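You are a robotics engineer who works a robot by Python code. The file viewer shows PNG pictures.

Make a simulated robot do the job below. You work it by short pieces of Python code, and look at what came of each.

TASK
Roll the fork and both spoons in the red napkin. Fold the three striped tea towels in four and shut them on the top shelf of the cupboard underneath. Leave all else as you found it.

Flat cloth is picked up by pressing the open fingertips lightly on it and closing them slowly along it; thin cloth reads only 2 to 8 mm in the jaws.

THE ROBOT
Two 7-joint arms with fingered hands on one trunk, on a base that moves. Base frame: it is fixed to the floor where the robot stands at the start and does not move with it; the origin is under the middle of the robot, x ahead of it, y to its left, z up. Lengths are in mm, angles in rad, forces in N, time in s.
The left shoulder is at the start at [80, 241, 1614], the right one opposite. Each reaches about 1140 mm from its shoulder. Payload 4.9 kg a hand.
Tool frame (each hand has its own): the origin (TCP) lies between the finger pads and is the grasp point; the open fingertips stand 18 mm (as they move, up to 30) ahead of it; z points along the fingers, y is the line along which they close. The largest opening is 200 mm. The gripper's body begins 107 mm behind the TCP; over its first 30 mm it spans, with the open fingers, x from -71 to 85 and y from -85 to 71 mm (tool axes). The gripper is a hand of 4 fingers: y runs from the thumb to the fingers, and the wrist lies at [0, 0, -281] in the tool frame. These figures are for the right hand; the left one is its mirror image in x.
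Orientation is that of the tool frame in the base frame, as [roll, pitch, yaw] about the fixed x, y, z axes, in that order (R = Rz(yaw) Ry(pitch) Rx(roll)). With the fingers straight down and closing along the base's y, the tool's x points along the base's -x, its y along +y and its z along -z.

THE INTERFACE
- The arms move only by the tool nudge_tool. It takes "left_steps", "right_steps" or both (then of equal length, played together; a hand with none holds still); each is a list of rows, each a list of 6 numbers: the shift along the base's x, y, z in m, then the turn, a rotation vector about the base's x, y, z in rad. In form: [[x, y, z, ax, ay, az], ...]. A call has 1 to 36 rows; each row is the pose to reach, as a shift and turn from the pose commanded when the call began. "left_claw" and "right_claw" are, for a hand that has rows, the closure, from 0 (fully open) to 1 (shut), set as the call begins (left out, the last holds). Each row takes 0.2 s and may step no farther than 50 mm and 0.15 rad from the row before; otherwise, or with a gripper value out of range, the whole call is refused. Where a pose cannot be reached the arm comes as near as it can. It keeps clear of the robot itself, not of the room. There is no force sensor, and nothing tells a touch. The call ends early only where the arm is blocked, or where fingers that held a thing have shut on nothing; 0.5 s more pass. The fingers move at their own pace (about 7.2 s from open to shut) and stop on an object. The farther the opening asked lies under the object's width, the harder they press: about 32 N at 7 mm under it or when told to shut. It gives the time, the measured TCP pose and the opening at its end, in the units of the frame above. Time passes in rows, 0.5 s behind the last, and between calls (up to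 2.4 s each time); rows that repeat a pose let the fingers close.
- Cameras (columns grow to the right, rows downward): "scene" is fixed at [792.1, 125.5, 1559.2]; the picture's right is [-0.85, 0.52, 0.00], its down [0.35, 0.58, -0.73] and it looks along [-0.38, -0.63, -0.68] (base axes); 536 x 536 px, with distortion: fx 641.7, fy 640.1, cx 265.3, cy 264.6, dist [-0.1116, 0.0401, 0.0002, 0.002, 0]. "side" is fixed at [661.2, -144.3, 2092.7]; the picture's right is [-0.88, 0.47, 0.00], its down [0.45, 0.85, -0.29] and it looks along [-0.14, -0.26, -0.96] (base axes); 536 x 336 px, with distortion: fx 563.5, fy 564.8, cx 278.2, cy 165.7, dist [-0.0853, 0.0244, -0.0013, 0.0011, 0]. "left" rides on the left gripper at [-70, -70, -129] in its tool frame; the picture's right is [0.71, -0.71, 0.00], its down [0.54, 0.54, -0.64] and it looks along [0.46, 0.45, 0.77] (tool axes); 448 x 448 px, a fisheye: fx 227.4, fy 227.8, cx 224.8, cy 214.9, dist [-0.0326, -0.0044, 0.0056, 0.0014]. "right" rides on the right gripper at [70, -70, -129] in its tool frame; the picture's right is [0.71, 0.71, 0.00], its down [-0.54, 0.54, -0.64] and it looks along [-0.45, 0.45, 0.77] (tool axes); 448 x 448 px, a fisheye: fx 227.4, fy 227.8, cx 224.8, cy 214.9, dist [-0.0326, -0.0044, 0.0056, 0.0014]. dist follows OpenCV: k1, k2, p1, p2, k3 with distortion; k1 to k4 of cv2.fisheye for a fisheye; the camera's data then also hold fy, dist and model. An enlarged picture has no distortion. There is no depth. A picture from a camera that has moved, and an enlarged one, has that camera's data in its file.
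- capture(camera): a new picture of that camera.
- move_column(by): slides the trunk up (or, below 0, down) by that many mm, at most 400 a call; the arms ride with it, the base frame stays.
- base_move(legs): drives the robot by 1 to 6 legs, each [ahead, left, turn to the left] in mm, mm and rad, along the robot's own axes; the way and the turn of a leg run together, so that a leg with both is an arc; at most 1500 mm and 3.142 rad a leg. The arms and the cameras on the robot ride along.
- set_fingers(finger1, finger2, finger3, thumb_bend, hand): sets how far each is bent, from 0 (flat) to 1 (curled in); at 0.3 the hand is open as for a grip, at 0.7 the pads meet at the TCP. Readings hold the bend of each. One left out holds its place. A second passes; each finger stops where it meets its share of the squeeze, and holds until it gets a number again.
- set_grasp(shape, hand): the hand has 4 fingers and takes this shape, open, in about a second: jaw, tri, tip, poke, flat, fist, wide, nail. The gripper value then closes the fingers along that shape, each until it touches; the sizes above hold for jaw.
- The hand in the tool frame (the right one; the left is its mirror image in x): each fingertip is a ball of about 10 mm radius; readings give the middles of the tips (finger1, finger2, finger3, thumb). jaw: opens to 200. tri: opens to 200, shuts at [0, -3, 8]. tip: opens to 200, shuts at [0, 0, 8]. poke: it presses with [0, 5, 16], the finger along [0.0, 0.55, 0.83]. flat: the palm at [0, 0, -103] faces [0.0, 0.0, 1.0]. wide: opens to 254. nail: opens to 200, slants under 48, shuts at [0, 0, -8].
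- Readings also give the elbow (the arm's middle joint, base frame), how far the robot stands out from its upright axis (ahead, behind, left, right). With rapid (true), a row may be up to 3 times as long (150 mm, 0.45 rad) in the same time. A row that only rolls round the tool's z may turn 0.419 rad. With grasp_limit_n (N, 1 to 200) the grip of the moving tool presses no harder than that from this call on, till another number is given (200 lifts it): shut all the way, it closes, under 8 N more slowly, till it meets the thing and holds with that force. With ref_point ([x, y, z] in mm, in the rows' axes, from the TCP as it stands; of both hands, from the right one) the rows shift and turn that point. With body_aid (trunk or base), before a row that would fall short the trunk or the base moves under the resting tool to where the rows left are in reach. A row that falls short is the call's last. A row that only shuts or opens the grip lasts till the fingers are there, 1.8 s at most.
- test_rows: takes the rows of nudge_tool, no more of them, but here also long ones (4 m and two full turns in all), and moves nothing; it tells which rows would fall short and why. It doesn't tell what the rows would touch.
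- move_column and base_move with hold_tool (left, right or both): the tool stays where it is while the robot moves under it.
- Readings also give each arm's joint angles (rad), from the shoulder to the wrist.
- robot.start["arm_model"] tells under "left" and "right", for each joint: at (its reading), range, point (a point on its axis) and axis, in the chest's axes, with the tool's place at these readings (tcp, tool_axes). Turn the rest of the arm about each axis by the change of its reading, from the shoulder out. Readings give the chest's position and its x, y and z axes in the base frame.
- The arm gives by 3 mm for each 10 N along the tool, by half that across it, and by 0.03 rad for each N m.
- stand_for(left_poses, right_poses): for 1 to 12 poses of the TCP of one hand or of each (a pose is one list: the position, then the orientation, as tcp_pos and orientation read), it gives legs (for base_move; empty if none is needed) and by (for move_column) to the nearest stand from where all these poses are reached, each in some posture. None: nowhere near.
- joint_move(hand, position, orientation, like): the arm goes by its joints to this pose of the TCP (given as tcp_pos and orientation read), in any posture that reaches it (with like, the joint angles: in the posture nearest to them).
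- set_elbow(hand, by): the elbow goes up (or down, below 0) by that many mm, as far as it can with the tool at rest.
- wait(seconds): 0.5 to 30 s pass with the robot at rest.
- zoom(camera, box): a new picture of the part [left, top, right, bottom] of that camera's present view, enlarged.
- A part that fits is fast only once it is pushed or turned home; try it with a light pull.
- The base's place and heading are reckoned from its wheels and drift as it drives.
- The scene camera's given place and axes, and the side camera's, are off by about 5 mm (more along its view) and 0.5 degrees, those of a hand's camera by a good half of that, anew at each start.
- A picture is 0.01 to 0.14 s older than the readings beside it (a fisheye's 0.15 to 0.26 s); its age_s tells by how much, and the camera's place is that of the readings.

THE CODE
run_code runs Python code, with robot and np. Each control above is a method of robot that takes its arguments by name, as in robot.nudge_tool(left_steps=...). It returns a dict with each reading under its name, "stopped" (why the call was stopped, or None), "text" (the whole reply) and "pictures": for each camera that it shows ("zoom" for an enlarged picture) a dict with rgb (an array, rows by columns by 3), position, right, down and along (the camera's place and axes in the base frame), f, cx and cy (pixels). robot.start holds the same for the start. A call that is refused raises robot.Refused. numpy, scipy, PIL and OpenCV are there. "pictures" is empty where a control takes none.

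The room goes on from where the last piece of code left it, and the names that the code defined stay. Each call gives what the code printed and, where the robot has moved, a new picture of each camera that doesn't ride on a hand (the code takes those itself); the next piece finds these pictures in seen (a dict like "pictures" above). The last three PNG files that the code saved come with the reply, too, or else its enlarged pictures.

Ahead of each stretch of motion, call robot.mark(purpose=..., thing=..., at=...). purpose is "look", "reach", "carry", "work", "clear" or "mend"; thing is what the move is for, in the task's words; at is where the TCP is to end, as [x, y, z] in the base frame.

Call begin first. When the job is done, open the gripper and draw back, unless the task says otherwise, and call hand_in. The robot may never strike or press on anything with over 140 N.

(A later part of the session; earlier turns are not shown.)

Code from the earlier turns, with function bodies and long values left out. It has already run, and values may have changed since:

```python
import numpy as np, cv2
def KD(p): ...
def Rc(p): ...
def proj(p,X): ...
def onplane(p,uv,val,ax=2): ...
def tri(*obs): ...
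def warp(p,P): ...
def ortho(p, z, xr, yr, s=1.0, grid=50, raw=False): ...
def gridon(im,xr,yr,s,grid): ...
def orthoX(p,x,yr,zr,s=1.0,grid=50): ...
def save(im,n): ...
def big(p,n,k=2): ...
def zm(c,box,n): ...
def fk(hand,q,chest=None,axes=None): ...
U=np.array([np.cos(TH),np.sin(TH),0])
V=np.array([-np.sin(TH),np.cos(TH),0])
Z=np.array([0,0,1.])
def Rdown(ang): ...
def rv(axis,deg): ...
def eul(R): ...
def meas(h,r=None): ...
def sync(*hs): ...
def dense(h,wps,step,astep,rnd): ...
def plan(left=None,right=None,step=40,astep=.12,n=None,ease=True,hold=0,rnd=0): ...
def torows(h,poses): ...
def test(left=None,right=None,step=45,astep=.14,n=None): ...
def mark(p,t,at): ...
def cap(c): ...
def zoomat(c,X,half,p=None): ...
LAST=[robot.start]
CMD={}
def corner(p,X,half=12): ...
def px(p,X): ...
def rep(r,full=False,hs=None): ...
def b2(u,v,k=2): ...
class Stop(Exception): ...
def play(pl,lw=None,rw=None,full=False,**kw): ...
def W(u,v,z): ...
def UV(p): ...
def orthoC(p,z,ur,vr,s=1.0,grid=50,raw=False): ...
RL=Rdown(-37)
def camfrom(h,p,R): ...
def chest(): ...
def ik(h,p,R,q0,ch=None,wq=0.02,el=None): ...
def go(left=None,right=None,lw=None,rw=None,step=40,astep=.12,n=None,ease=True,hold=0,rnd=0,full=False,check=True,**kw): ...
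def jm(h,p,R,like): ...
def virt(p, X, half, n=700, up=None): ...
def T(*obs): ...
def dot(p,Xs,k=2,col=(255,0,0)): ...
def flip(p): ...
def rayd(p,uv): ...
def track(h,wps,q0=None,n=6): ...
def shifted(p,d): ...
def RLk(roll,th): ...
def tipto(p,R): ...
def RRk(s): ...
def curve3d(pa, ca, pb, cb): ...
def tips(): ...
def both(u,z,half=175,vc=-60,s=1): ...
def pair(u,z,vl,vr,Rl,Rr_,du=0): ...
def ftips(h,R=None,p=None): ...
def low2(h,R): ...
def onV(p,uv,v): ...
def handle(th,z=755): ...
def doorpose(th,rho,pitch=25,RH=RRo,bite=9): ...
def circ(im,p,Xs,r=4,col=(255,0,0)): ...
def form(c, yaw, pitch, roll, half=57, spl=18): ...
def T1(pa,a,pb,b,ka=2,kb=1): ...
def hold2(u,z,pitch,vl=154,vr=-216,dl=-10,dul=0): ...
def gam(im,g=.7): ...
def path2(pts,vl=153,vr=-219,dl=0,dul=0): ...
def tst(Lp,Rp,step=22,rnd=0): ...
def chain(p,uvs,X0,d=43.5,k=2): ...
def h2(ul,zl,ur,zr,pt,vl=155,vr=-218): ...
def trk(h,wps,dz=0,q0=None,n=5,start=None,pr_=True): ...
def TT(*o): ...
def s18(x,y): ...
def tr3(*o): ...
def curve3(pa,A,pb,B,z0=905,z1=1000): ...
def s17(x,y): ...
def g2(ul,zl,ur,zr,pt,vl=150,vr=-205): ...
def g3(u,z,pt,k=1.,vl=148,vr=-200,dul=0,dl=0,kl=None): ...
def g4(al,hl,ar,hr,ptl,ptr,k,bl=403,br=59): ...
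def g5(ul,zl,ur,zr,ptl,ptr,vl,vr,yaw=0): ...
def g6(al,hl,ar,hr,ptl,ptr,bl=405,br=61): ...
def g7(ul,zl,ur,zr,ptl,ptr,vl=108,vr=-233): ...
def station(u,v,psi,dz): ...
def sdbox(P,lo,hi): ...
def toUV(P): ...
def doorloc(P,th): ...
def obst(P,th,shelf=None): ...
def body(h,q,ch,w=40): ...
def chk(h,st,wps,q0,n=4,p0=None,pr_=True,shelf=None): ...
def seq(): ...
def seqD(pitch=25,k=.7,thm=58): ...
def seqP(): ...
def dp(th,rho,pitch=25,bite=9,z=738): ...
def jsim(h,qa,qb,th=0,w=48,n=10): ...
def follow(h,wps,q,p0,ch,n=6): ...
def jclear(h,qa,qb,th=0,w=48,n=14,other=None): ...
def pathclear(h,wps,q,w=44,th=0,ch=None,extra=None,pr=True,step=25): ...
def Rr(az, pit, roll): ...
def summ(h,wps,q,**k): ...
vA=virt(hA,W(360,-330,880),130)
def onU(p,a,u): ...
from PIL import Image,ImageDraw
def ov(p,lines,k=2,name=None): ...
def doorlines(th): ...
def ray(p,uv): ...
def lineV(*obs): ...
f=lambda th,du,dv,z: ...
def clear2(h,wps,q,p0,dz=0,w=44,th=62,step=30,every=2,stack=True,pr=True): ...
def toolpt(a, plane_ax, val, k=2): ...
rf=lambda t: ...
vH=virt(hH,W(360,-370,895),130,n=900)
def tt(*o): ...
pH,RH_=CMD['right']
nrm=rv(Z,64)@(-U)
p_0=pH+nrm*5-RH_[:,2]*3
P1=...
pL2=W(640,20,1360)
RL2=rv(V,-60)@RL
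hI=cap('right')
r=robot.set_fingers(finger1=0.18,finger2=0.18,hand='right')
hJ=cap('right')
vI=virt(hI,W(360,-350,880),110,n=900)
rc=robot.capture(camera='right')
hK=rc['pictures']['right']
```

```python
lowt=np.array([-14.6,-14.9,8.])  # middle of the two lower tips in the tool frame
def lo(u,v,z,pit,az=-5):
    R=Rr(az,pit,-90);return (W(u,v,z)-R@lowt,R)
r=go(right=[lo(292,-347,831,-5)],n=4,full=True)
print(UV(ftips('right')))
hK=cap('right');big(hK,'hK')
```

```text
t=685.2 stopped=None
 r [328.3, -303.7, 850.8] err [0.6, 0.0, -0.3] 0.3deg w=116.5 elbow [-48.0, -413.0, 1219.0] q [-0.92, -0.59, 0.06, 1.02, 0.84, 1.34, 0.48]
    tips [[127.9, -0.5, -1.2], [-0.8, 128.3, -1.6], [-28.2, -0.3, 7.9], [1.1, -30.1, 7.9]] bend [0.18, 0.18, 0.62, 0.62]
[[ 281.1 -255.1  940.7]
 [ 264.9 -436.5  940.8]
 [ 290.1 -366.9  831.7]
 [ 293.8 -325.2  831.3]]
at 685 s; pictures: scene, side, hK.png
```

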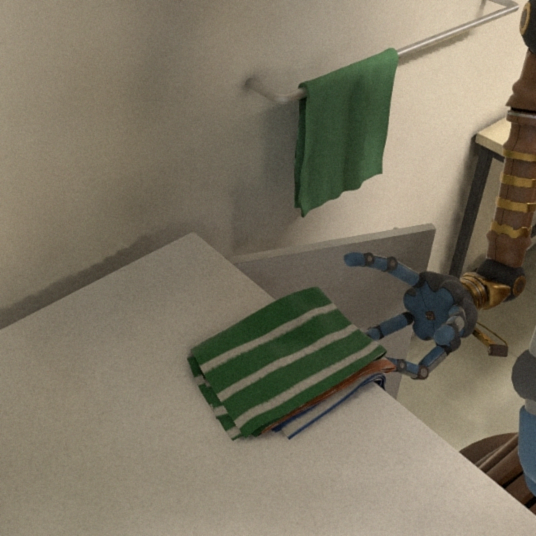

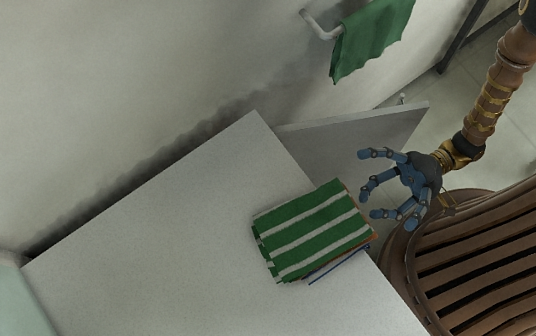

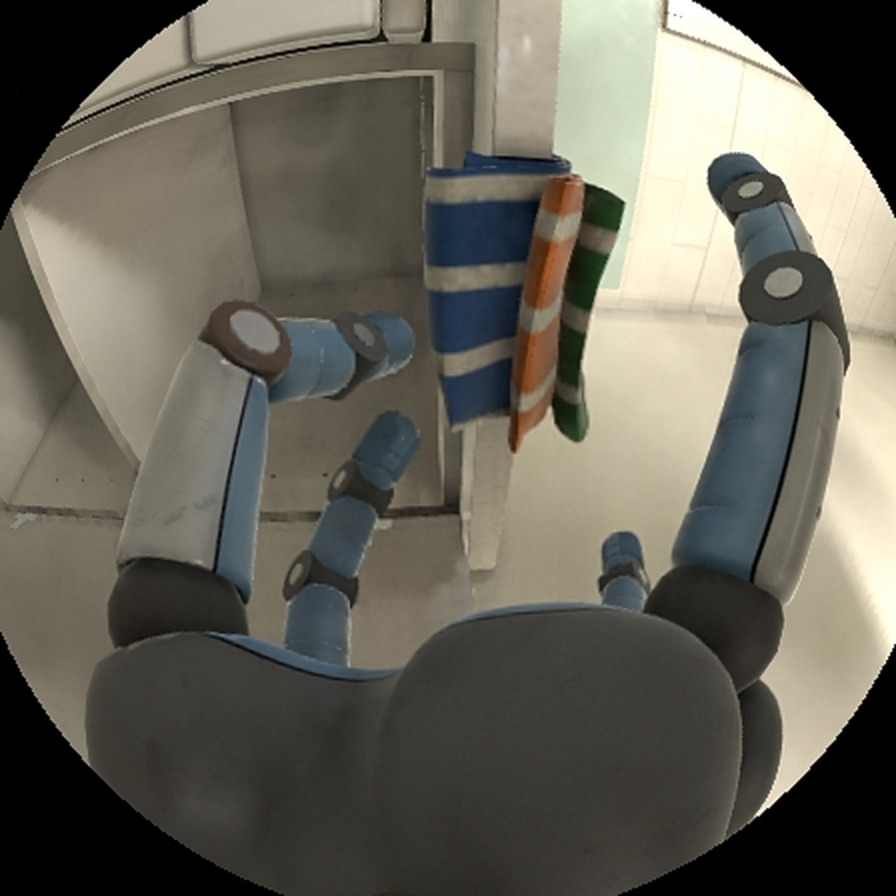

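```python
wp=[lo(358,-351,831,-5),lo(378,-353,840,-5),lo(392,-354,855,-5),lo(380,-353,859,-5),lo(368,-352,862,-5),lo(366,-352,875,-3),lo(366,-352,893,4)]
r=go(right=wp,step=13,full=True)
print(UV(ftips('right')))
hL=cap('right');big(hL,'hL')
zs=zoomat('scene',W(380,-360,915),150);save(zs['rgb'],'zs')
```

```text
t=689.1 stopped=None
 r [405.0, -297.7, 914.5] err [0.1, 0.5, 0.1] 0.3deg w=116.5 elbow [-84.0, -464.0, 1259.0] q [-0.91, -0.75, 0.18, 1.51, 0.97, 0.9, 0.26]
    tips [[127.9, -0.5, -1.2], [-0.8, 128.3, -1.6], [-28.2, -0.3, 7.9], [1.1, -30.1, 7.9]] bend [0.18, 0.18, 0.62, 0.62]
[[ 372.5 -261.6 1004.3]
 [ 356.2 -443.  1004.4]
 [ 364.2 -371.9  893.7]
 [ 367.8 -330.2  893.4]]
at 689 s; pictures: scene, side, hL.png, zs.png
```

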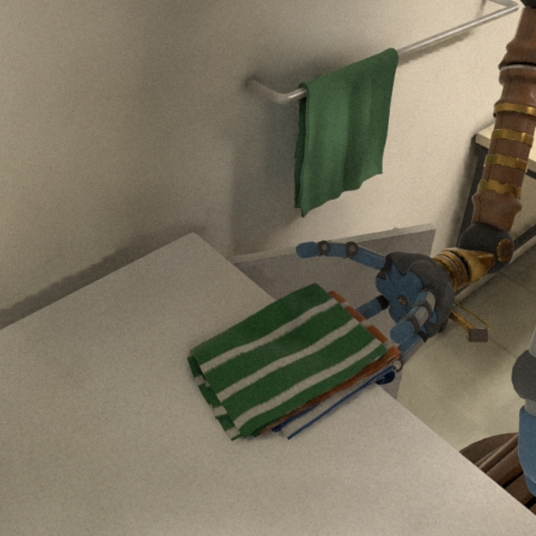

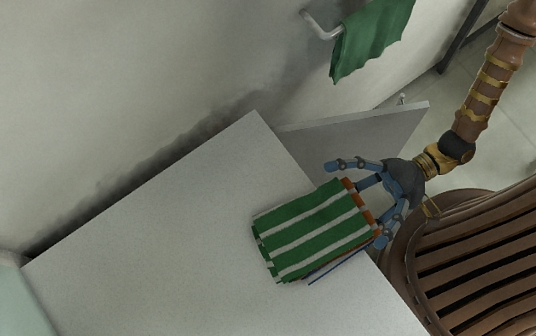

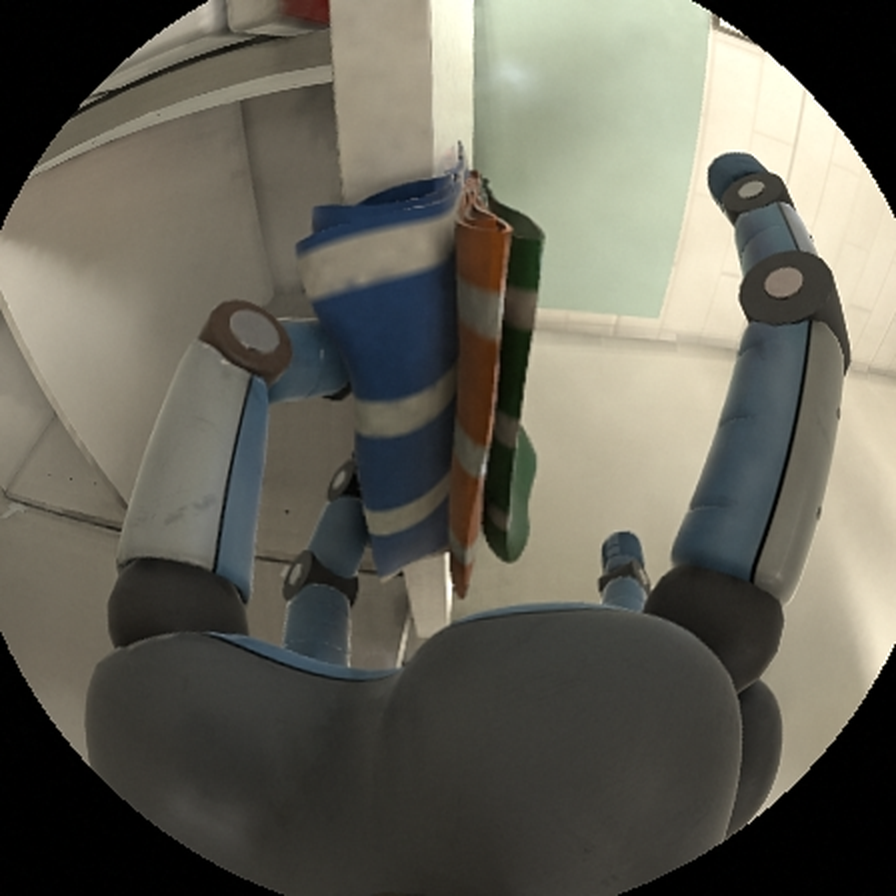

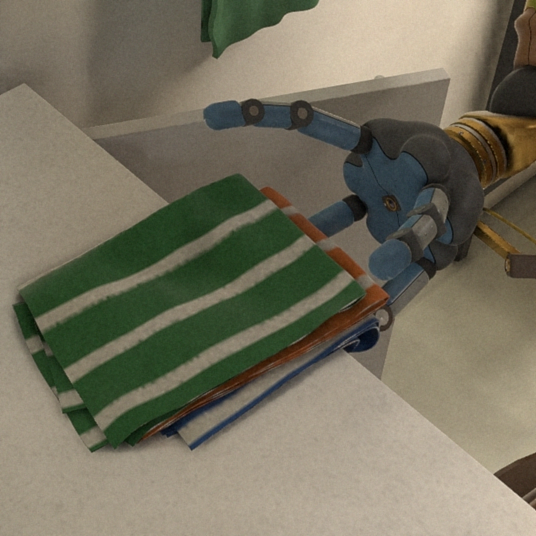

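```python
r=robot.set_fingers(finger1=0.6,finger2=0.6,hand='right');LAST[0]=r
r=go(right=[lo(369,-352,910,20)],n=5,full=True)
print(UV(ftips('right')))
hM=cap('right');big(hM,'hM')
zs=zoomat('scene',W(380,-360,915),110);save(zs['rgb'],'zs')
zd=zoomat('side',W(370,-350,925),90);save(zd['rgb'],'zd')
```

```text
t=691.8 stopped=None
 r [412.7, -298.0, 931.8] err [-1.3, -0.5, -0.5] 0.3deg w=31.7 elbow [-152.0, -440.0, 1285.0] q [-0.68, -0.84, 0.22, 1.82, 1.29, 0.4, -0.14]
    tips [[34.3, -0.4, 9.2], [-0.2, 35.4, 7.6], [-28.2, -0.3, 7.9], [1.1, -30.1, 7.9]] bend [0.6, 0.6, 0.62, 0.62]
[[ 387.5 -329.2  951.7]
 [ 382.  -378.6  953.1]
 [ 367.4 -371.9  910.7]
 [ 370.9 -330.2  910.4]]
at 692 s; pictures: scene, side, hM.png, zs.png, zd.png
```

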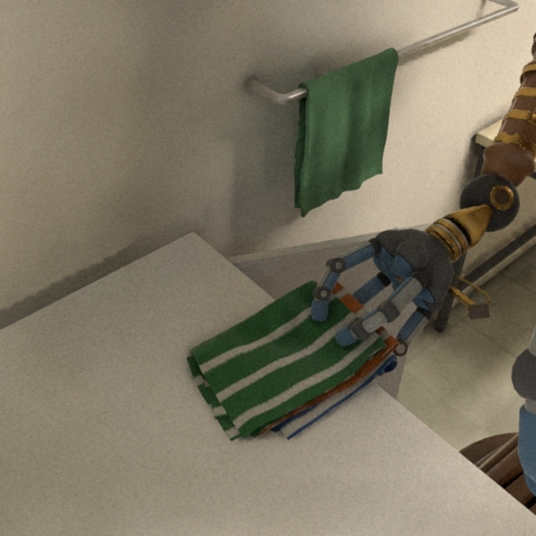

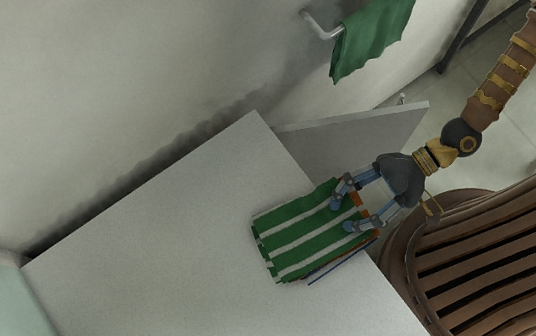

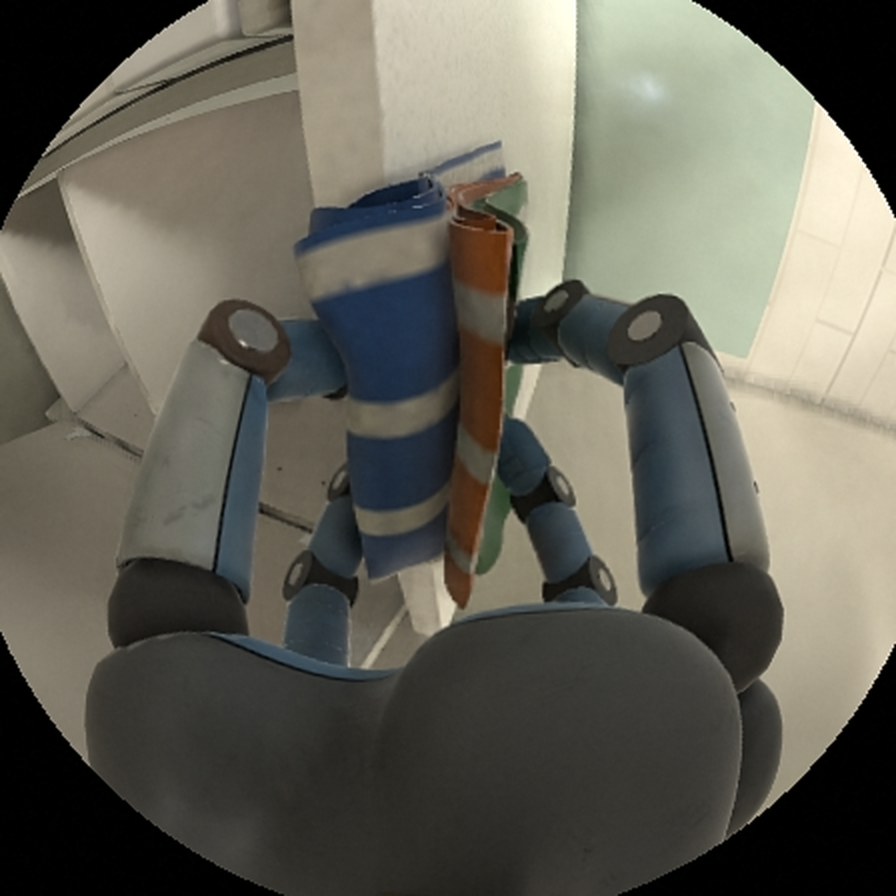

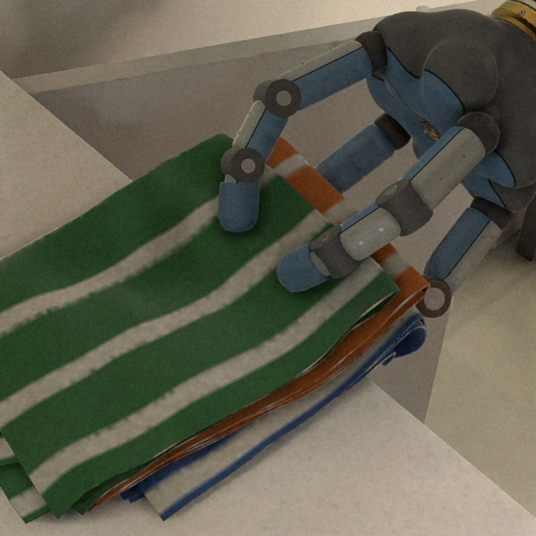

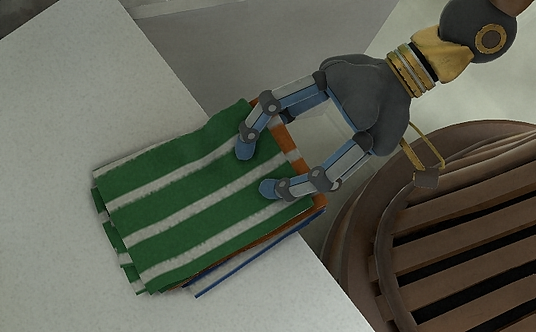

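```python
r=go(right=[CMD['right']],rw=0,n=1,hold=1,check=False,full=True,grasp_limit_n=14)
print(UV(ftips('right')))
hN=cap('right');big(hN,'hN')
zs=zoomat('scene',W(400,-360,915),130);save(zs['rgb'],'zs')
```

```text
t=694.3 stopped=None
 r [413.6, -298.0, 932.6] err [-0.4, -0.5, 0.3] 0.2deg w=12.4 elbow [-151.0, -440.0, 1284.0] q [-0.68, -0.84, 0.22, 1.82, 1.28, 0.4, -0.14]
    tips [[21.7, 1.9, 8.3], [2.2, 18.8, 9.6], [-18.0, -1.4, 9.9], [-0.9, -15.2, 9.4]] bend [0.65, 0.66, 0.66, 0.68]
[[ 383.3 -339.4  945.2]
 [ 381.6 -365.1  943. ]
 [ 372.2 -364.3  916.1]
 [ 374.4 -342.5  918.4]]
at 694 s; pictures: scene, side, hN.png, zs.png
```

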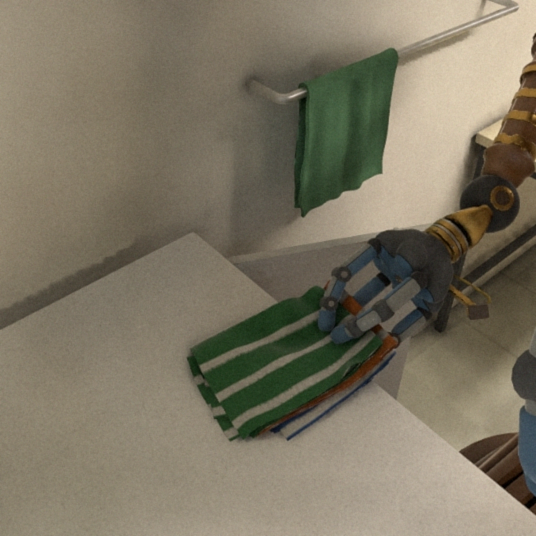

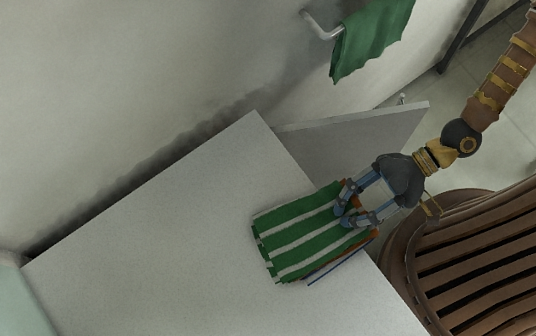

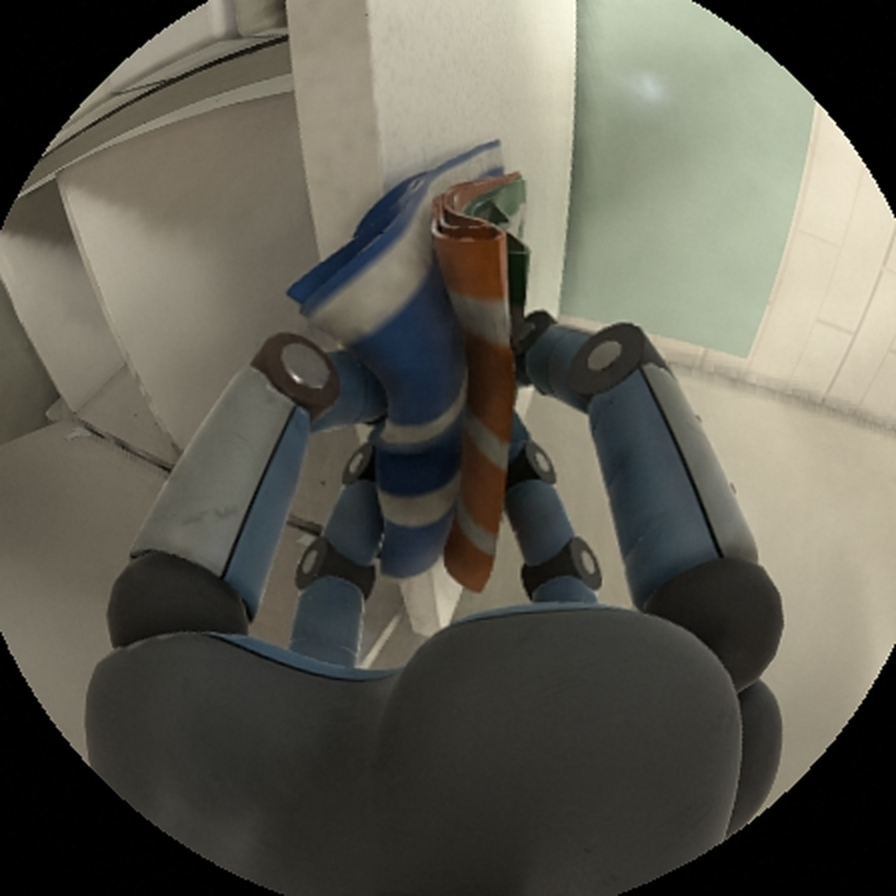

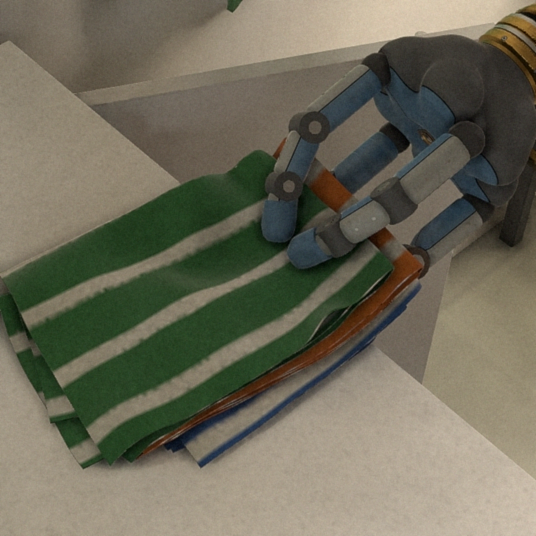

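```python
mark('carry','striped tea towels',W(550,-400,552))
r=go(right=[(W(366,-353,965),Rr(-5,16,-90)),(W(358,-353,1040),Rr(-6,8,-90))],step=16,full=True)
hO=cap('right');big(hO,'hO')
zs=zoomat('scene',W(430,-360,980),170);save(zs['rgb'],'zs')
```

```text
t=696.7 stopped=None
 r [403.2, -300.4, 1039.7] err [-0.4, -0.7, -0.3] 0.1deg w=12.0 elbow [-172.0, -471.0, 1321.0] q [-0.72, -0.95, 0.18, 1.98, 1.14, 0.6, -0.02]
    tips [[21.7, 1.9, 8.3], [3.3, 18.6, 8.9], [-16.4, 0.6, 8.9], [0.1, -13.9, 7.8]] bend [0.65, 0.66, 0.67, 0.68]
at 697 s; pictures: scene, side, hO.png, zs.png
```

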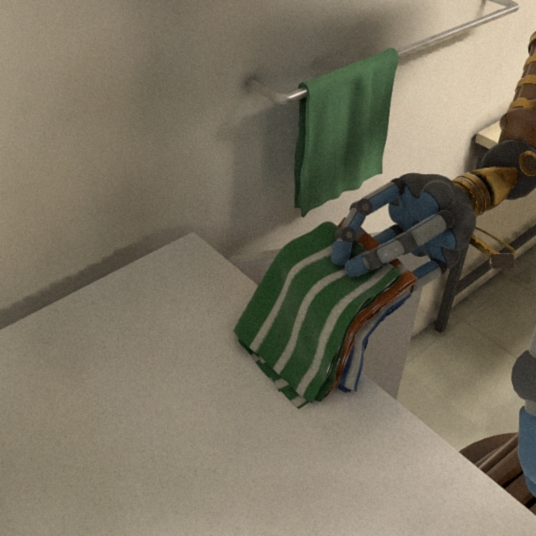

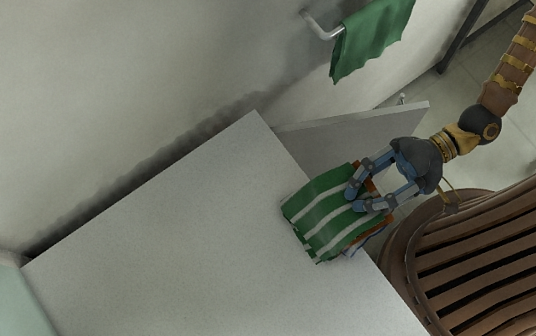

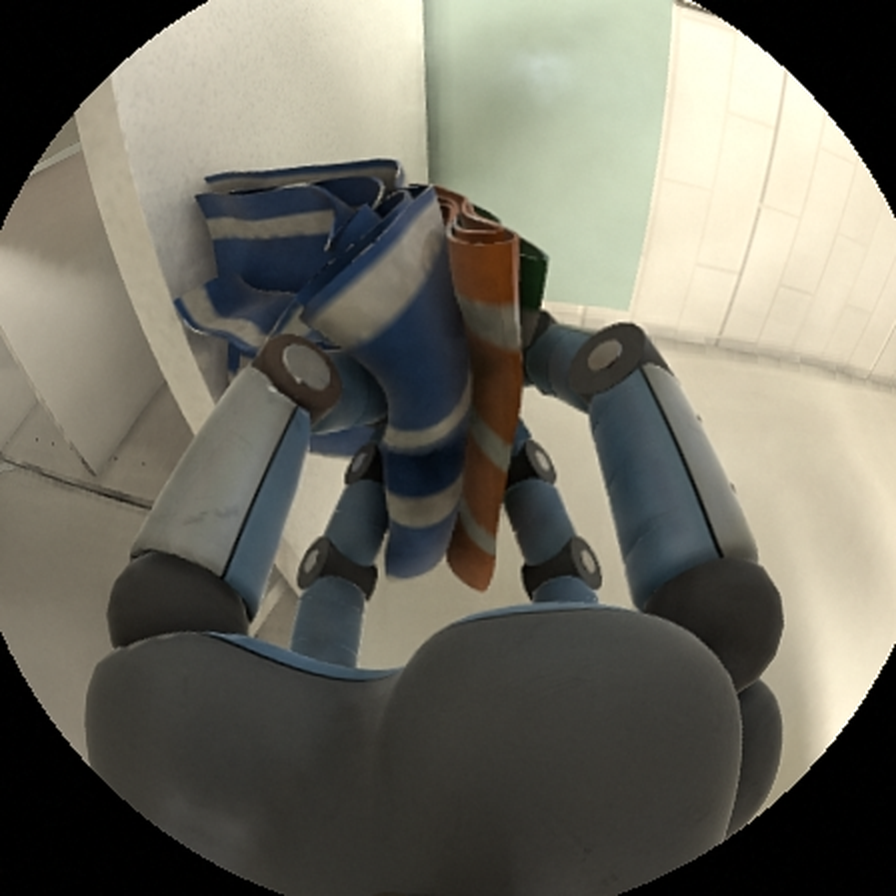

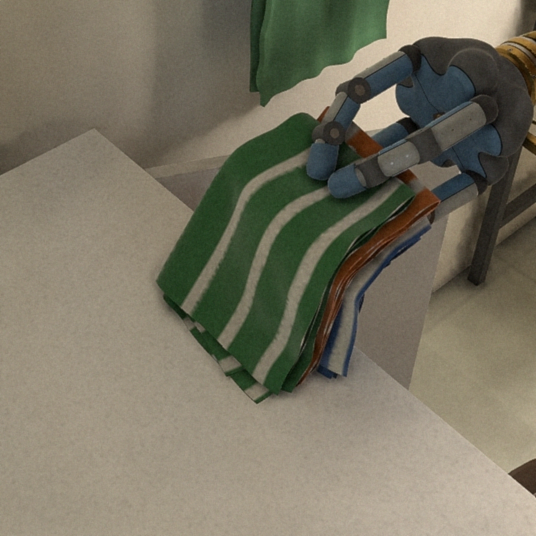

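```python
vO=virt(hO,W(410,-340,965),110,n=900);save(vO['rgb'],'vO')
zs=zoomat('scene',W(410,-300,970),70);save(zs['rgb'],'zs')
print(UV(np.array(hO['position'])))
```

```text
[ 240.4 -241.9 1057.1]
at 697 s; pictures: vO.png, zs.png
```

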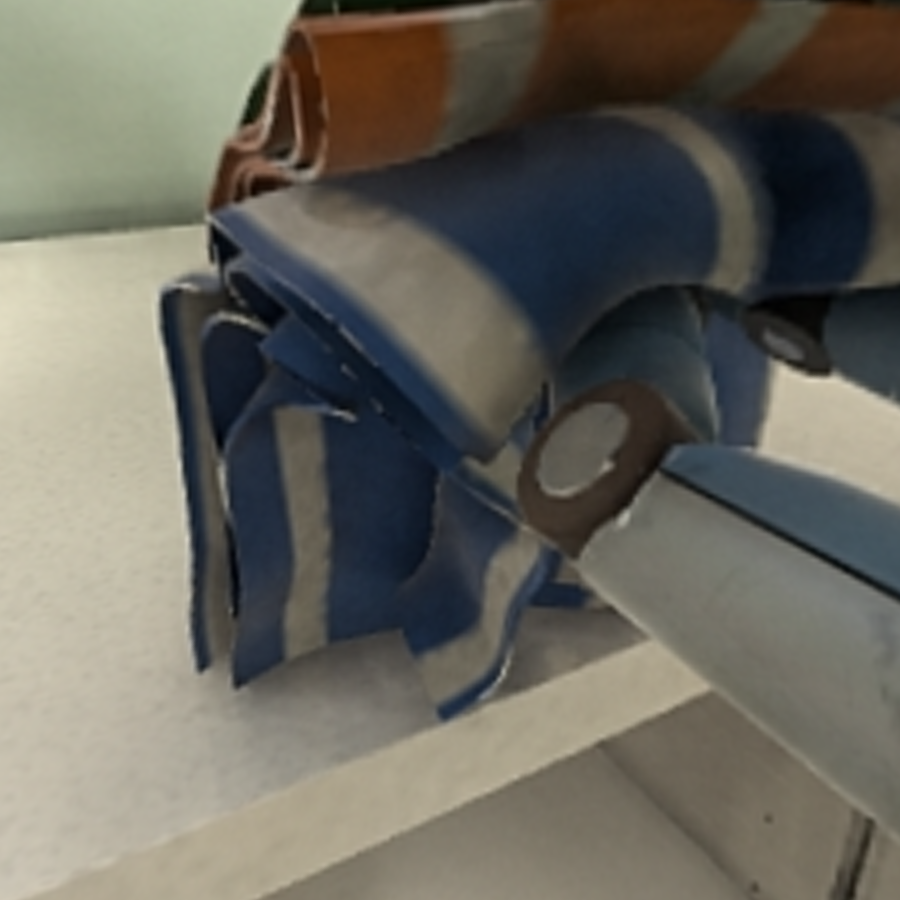

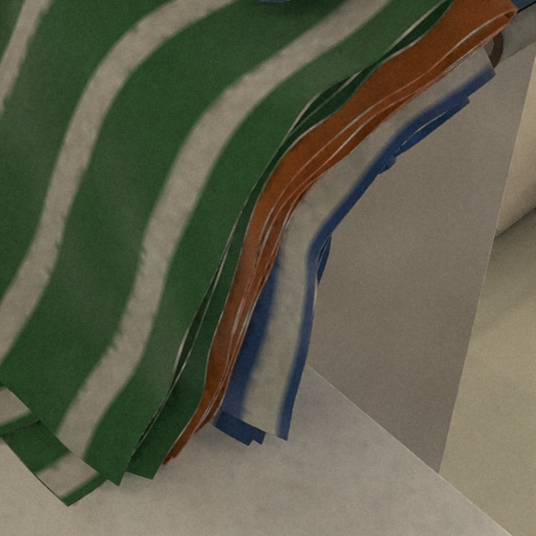

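```python
print('top layer corner',tt((vO,(200,670)),(zs,(287,440))),'2nd',tt((vO,(236,686)),(zs,(250,445))),tt((vO,(236,686)),(zs,(262,443))))
im=Image.fromarray(zs['rgb']).resize((1072,1072));d=ImageDraw.Draw(im)
for nm,a,col in [('corner',(442,717),'red'),('edge',(510,665),'orange'),('edge2',(552,562),'yellow'),('fold',(405,595),'cyan'),('fold2',(440,480),'lime'),('nearcorner',(455,465),'magenta')]:
    out=[]
    for u in (330,345,360,375,390,405,420):
        X=onU(vO,a,u);out.append(X.round().astype(int).tolist());q_=np.ravel(proj(zs,W(*X)))*2;d.ellipse([q_[0]-3,q_[1]-3,q_[0]+3,q_[1]+3],fill=col);d.text((q_[0]+5,q_[1]),str(u),fill=col)
    print(nm,out)
save(np.array(im),'zs2')
zd=zoomat('side',W(400,-330,980),110);save(zd['rgb'],'zd')
```

```text
top layer corner (array([ 420., -275.,  916.]), [0.5, 0.5]) 2nd (array([ 425., -285.,  905.]), [0.6, 0.6]) (array([ 422., -284.,  907.]), [0.5, 0.5])
corner [[330, -292, 965], [345, -301, 949], [360, -309, 934], [375, -318, 918], [390, -326, 903], [405, -335, 887], [420, -343, 872]]
edge [[330, -304, 970], [345, -315, 955], [360, -325, 940], [375, -336, 926], [390, -346, 911], [405, -357, 896], [420, -367, 882]]
edge2 [[330, -311, 986], [345, -323, 974], [360, -334, 962], [375, -346, 950], [390, -358, 938], [405, -369, 926], [420, -381, 914]]
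fold [[330, -287, 988], [345, -294, 977], [360, -302, 965], [375, -309, 954], [390, -317, 942], [405, -324, 931], [420, -332, 920]]
fold2 [[330, -292, 1004], [345, -301, 996], [360, -309, 987], [375, -318, 978], [390, -326, 969], [405, -334, 960], [420, -343, 952]]
nearcorner [[330, -294, 1006], [345, -303, 998], [360, -312, 989], [375, -321, 980], [390, -330, 972], [405, -338, 963], [420, -347, 955]]
at 697 s; pictures: zs2.png, zd.png
```

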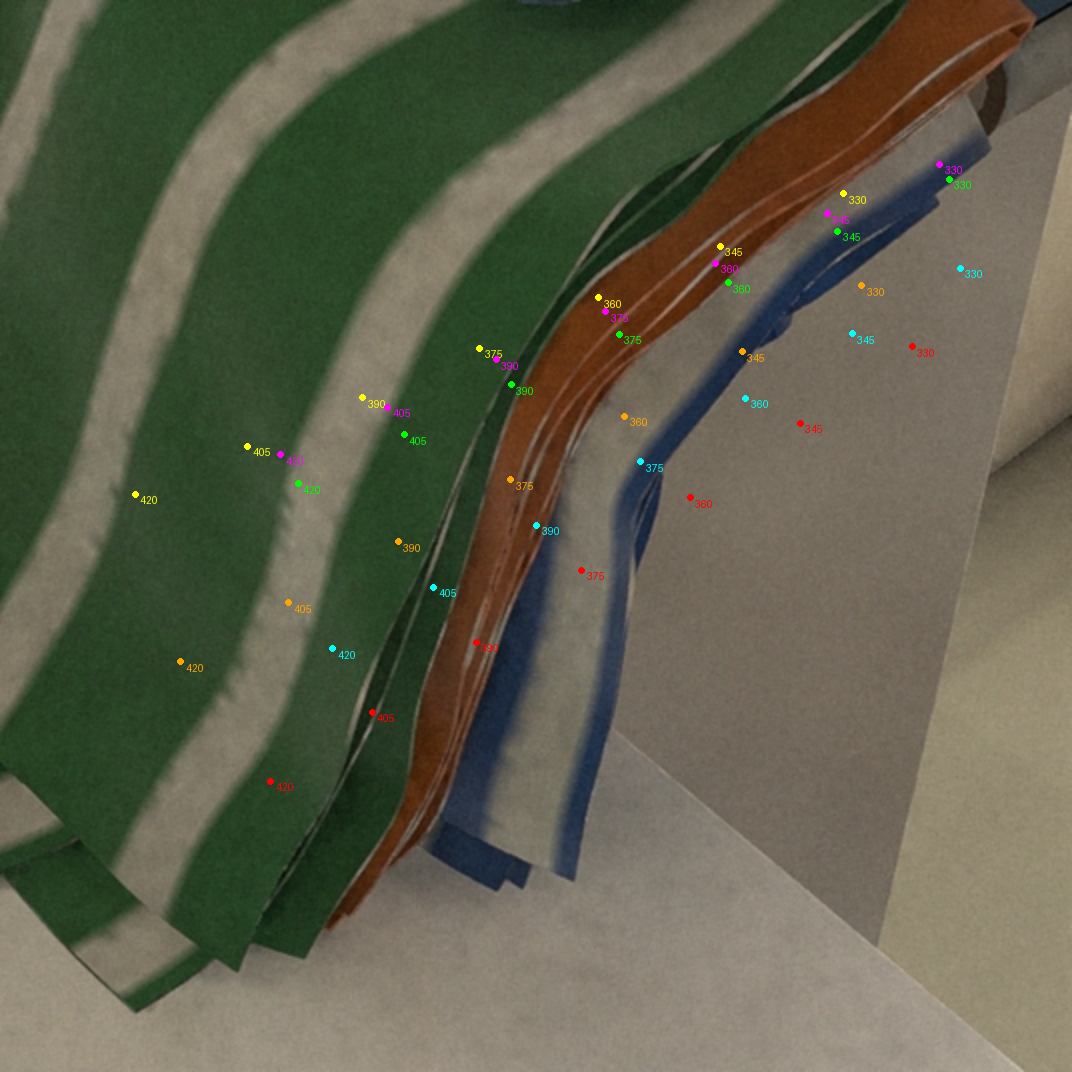

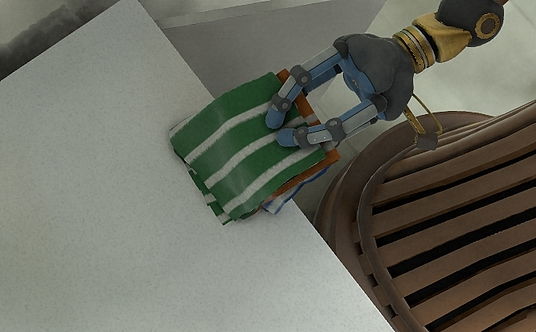

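```python
r=go(right=[(W(352,-355,1112),Rr(-7,8,-90))],step=16,full=True)
hP=cap('right')
vP=virt(hP,W(400,-345,1020),130,n=900);save(vP['rgb'],'vP')
zs=zoomat('scene',W(400,-340,1030),130);save(zs['rgb'],'zs')
```

```text
t=699.1 stopped=None
 r [397.4, -303.1, 1111.5] err [-0.6, -0.5, -0.5] 0.1deg w=12.0 elbow [-213.0, -457.0, 1351.0] q [-0.61, -1.03, 0.19, 2.19, 1.24, 0.49, -0.16]
    tips [[21.7, 1.9, 8.3], [3.3, 18.6, 8.9], [-16.4, 0.6, 8.9], [0.1, -13.9, 7.8]] bend [0.65, 0.66, 0.67, 0.68]
at 700 s; pictures: scene, side, vP.png, zs.png
```

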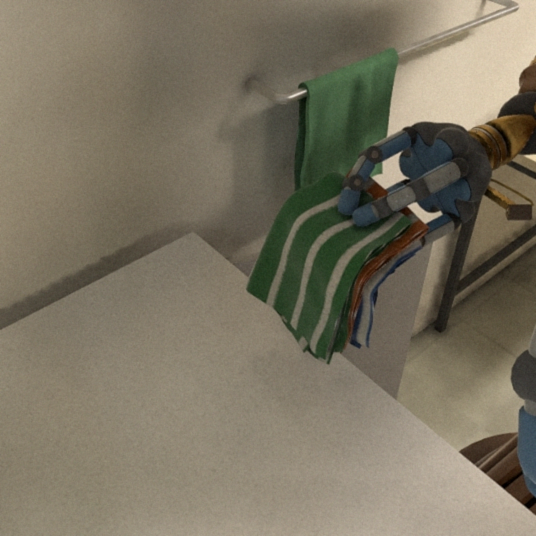

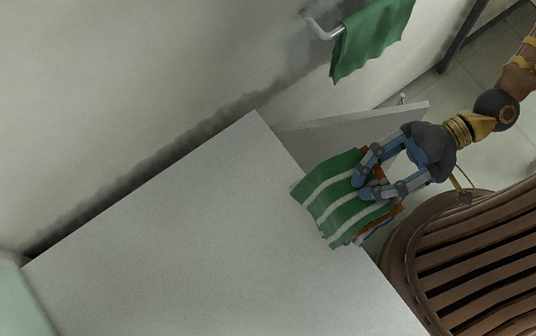

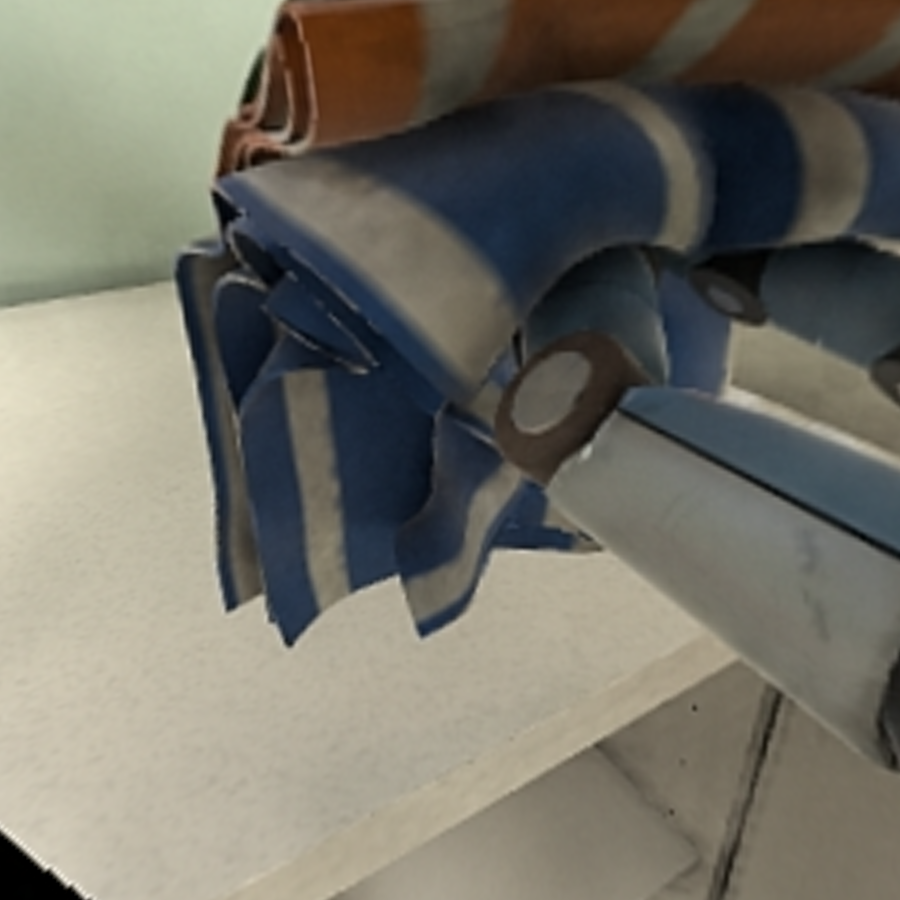

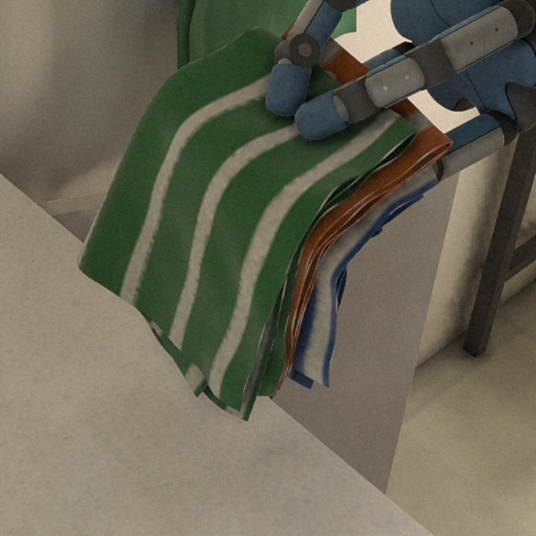

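```python
zd=zoomat('side',W(400,-340,1030),110);save(zd['rgb'],'zd')
sd=cap('side')
print('green L',tt((zs,(247,421)),(sd,(333,248))),'green R',tt((zs,(80,266)),(sd,(291,193))))
print('blue top corner',tt((vP,(228,610)),(zs,(329,387))),'blue 2',tt((vP,(290,647)),(zs,(308,388))))
print(UV(CMD['right'][0]))
```

```text
green L (array([ 443., -307.,  957.]), [2.0, 2.0]) green R (array([ 451., -446.,  982.]), [1.9, 1.9])
blue top corner (array([ 407., -277.,  987.]), [0.2, 0.2]) blue 2 (array([ 404., -293.,  968.]), [1.1, 1.1])
[ 352. -355. 1112.]
at 700 s; pictures: zd.png
```

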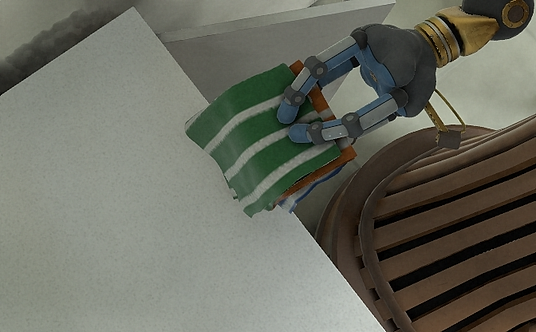

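```python
qr=np.array(LAST[0]['right_joint angles'])
PB=[(W(300,-362,1108),Rr(-9,9,-90)),(W(255,-370,1080),Rr(-11,10,-90))]
q3,p3=clear2('right',PB,qr,CMD['right'],w=12,th=64,stack=False,step=25)
print(tst(None,PB,25))
for dz in (-370,):
    p4=(p3[0]+Z*dz,p3[1])
    PI=[(W(400,-388,710),Rr(-11,10,-90)),(W(560,-395,710),Rr(-10,10,-90)),(W(742,-395,706),Rr(-9,10,-90))]
    q5,p5=clear2('right',PI,q3,p4,dz=dz,w=12,th=64,stack=False,every=2)
    PLy=[(W(736,-398,678),Rr(-9,12,-90)),(W(703,-414,647),Rr(-10,16,-90)),(W(648,-436,618),Rr(-12,22,-90)),(W(612,-448,598),Rr(-12,26,-90)),(W(572,-456,568),Rr(-12,31,-90)),(W(550,-458,551),Rr(-12,35,-90))]
    q6,p6=clear2('right',PLy,q5,p5,dz=dz,w=12,th=64,stack=False,every=2)
    q7,p7=clear2('right',[(W(470,-440,552),Rr(-12,38,-90)),(W(380,-410,590),Rr(-12,35,-90))],q6,p6,dz=dz,w=45,th=64,stack=False,every=2)
    ql=np.array(LAST[0]['left_joint angles'])
    P,r_,pts=body('left',ql,station(0,0,0,dz)[0],48);print('left',sorted({k:int((v-r_).min()) for k,v in obst(P,64).items()}.items(),key=lambda x:x[1])[:3])
```

```text
1 [ 310 -361 1109] q [-0.21 -1.15  0.17  2.18  0.69  0.42  0.35] e0 el [-300 -328 1395] wr [  36 -319 1152] top:186 rtowel:204 rail:214
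3 [ 273 -367 1091] q [ 0.06 -1.15  0.21  2.13 -0.01  0.41  0.99] e0 el [-311 -221 1394] wr [   0 -318 1138] top:185 door:198 rtowel:201
4 [ 255 -370 1080] q [ 0.14 -1.15  0.22  2.1  -0.18  0.46  1.14] e0 el [-308 -190 1394] wr [ -16 -317 1129] door:185 top:186 rtowel:197
  worst [('top', 177), ('door', 185), ('rtowel', 197), ('rail', 206), ('wall', 229)]
every row is in reach
1 [ 312 -377  710] q [ 0.11 -1.05  0.22  2.12 -0.19  0.33  1.15] e0 el [-286 -206  986] wr [  41 -324  759] door:62 dish:135 top:137
3 [ 369 -384  710] q [ 0.07 -0.94  0.22  2.12 -0.19  0.21  1.15] e0 el [-256 -224  947] wr [  98 -331  759] door:64 dish:97 top:107
5 [ 426 -389  710] q [ 0.02 -0.82  0.24  2.1  -0.2   0.11  1.16] e0 el [-220 -242  910] wr [ 155 -337  759] dish:56 door:72 top:91
7 [ 484 -392  710] q [-0.04 -0.71  0.26  2.06 -0.2   0.02  1.16] e0 el [-177 -260  877] wr [ 212 -341  759] dish:41 sideL:57 top:74
9 [ 541 -394  710] q [-0.12 -0.59  0.3   2.01 -0.2  -0.06  1.15] e0 el [-130 -276  849] wr [ 269 -346  759] sideL:23 dish:44 ceil:57
11 [ 598 -395  709] q [-0.21 -0.47  0.37  1.94 -0.19 -0.11  1.14] e0 el [ -78 -288  827] wr [ 326 -348  758] sideL:22 dish:45 ceil:57
13 [ 656 -395  708] q [-0.33 -0.35  0.47  1.85 -0.16 -0.15  1.11] e0 el [ -24 -294  811] wr [ 383 -350  757] sideL:23 dish:46 ceil:56
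15 [ 713 -395  707] q [-0.52 -0.23  0.65  1.74 -0.09 -0.17  1.03] e0 el [  32 -296  802] wr [ 440 -351  755] sideL:24 ceil:41 dish:47
16 [ 742 -395  706] q [-0.67 -0.18  0.8   1.68 -0.02 -0.17  0.94] e0 el [  61 -292  799] wr [ 469 -352  755] sideL:24 ceil:40 dish:47
  worst [('sideL', 22), ('ceil', 40), ('dish', 41), ('top', 49), ('door', 60)]
1 [ 715 -408  659] q [-0.63 -0.22  0.77  1.65 -0.02 -0.18  0.96] e0 el [  44 -301  801] wr [ 448 -363  729] sideL:36 dish:59 ceil:67
3 [ 669 -428  629] q [-0.54 -0.3   0.68  1.7  -0.03 -0.25  1.02] e0 el [   9 -312  807] wr [ 410 -376  724] sideL:53 door:62 shelf:74
5 [ 620 -445  602] q [-0.53 -0.39  0.66  1.74  0.   -0.31  1.05] e0 el [ -27 -330  818] wr [ 371 -392  722] door:41 shelf:53 sideL:71
7 [ 573 -456  569] q [-0.54 -0.48  0.65  1.75  0.05 -0.36  1.06] e0 el [ -56 -349  832] wr [ 338 -406  713] door:18 shelf:25 sideL:82
8 [ 550 -458  551] q [-0.56 -0.51  0.65  1.76  0.08 -0.41  1.06] e0 el [ -67 -359  838] wr [ 325 -410  712] shelf:9 door:10 sideL:86
  worst [('shelf', 9), ('door', 10), ('sideL', 27), ('dish', 50), ('ceil', 56)]
1 [ 499 -446  552] q [-0.46 -0.6   0.54  1.85  0.05 -0.42  1.1 ] e0 el [-110 -357  856] wr [ 279 -400  720] shelf:0 door:9 sideL:78
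3 [ 450 -433  561] q [-0.36 -0.7   0.45  1.94  0.02 -0.4   1.13] e0 el [-155 -346  878] wr [ 231 -387  731] shelf:9 door:16 dish:85
5 [ 403 -418  580] q [-0.25 -0.8   0.36  2.02 -0.02 -0.34  1.14] e0 el [-200 -325  905] wr [ 180 -370  744] door:30 shelf:48 dish:80
6 [ 380 -410  590] q [-0.2  -0.85  0.33  2.06 -0.04 -0.3   1.14] e0 el [-221 -314  920] wr [ 155 -362  751] door:37 shelf:72 dish:87
  worst [('shelf', 0), ('door', 9), ('sideL', 78), ('dish', 79), ('sideR', 116)]
left [('top', 35), ('dish', 64), ('sideL', 263)]
at 700 s; pictures: scene, side
```

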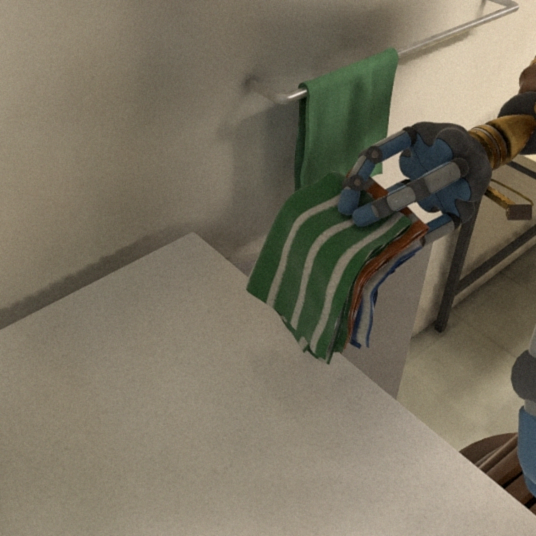

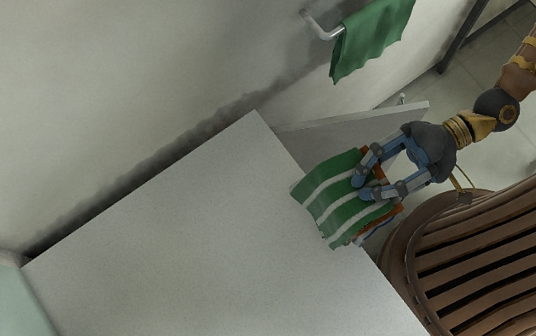

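```python
PB=[(W(305,-362,1095),Rr(-9,9,-90)),(W(256,-370,1070),Rr(-11,10,-90))]
r=go(right=PB,step=20,full=True)
lP=cap('left');
Ls=[(W(470,-80,911),W(700,-80,911),'red'),(W(470,120,911),W(700,120,911),'red'),(W(470,-80,911),W(470,120,911),'red'),(W(700,-80,911),W(700,120,911),'red')]
ov(lP,Ls,2,'ovL')
print(UV(onplane(cap('side'),(300,330),911)))
```

```text
t=701.4 stopped=None
 r [304.6, -330.9, 1070.3] err [-0.4, -0.1, 0.3] 0.3deg w=12.0 elbow [-234.0, -477.0, 1397.0] q [-0.64, -1.16, 0.07, 2.09, 1.1, 0.72, 0.01]
    tips [[21.7, 1.9, 8.3], [4.3, 18.7, 9.1], [-16.4, 0.6, 8.9], [0.1, -13.9, 7.8]] bend [0.65, 0.66, 0.67, 0.68]
[ 592.8 -217.5  911. ]
at 702 s; pictures: scene, side, ovL.png
```

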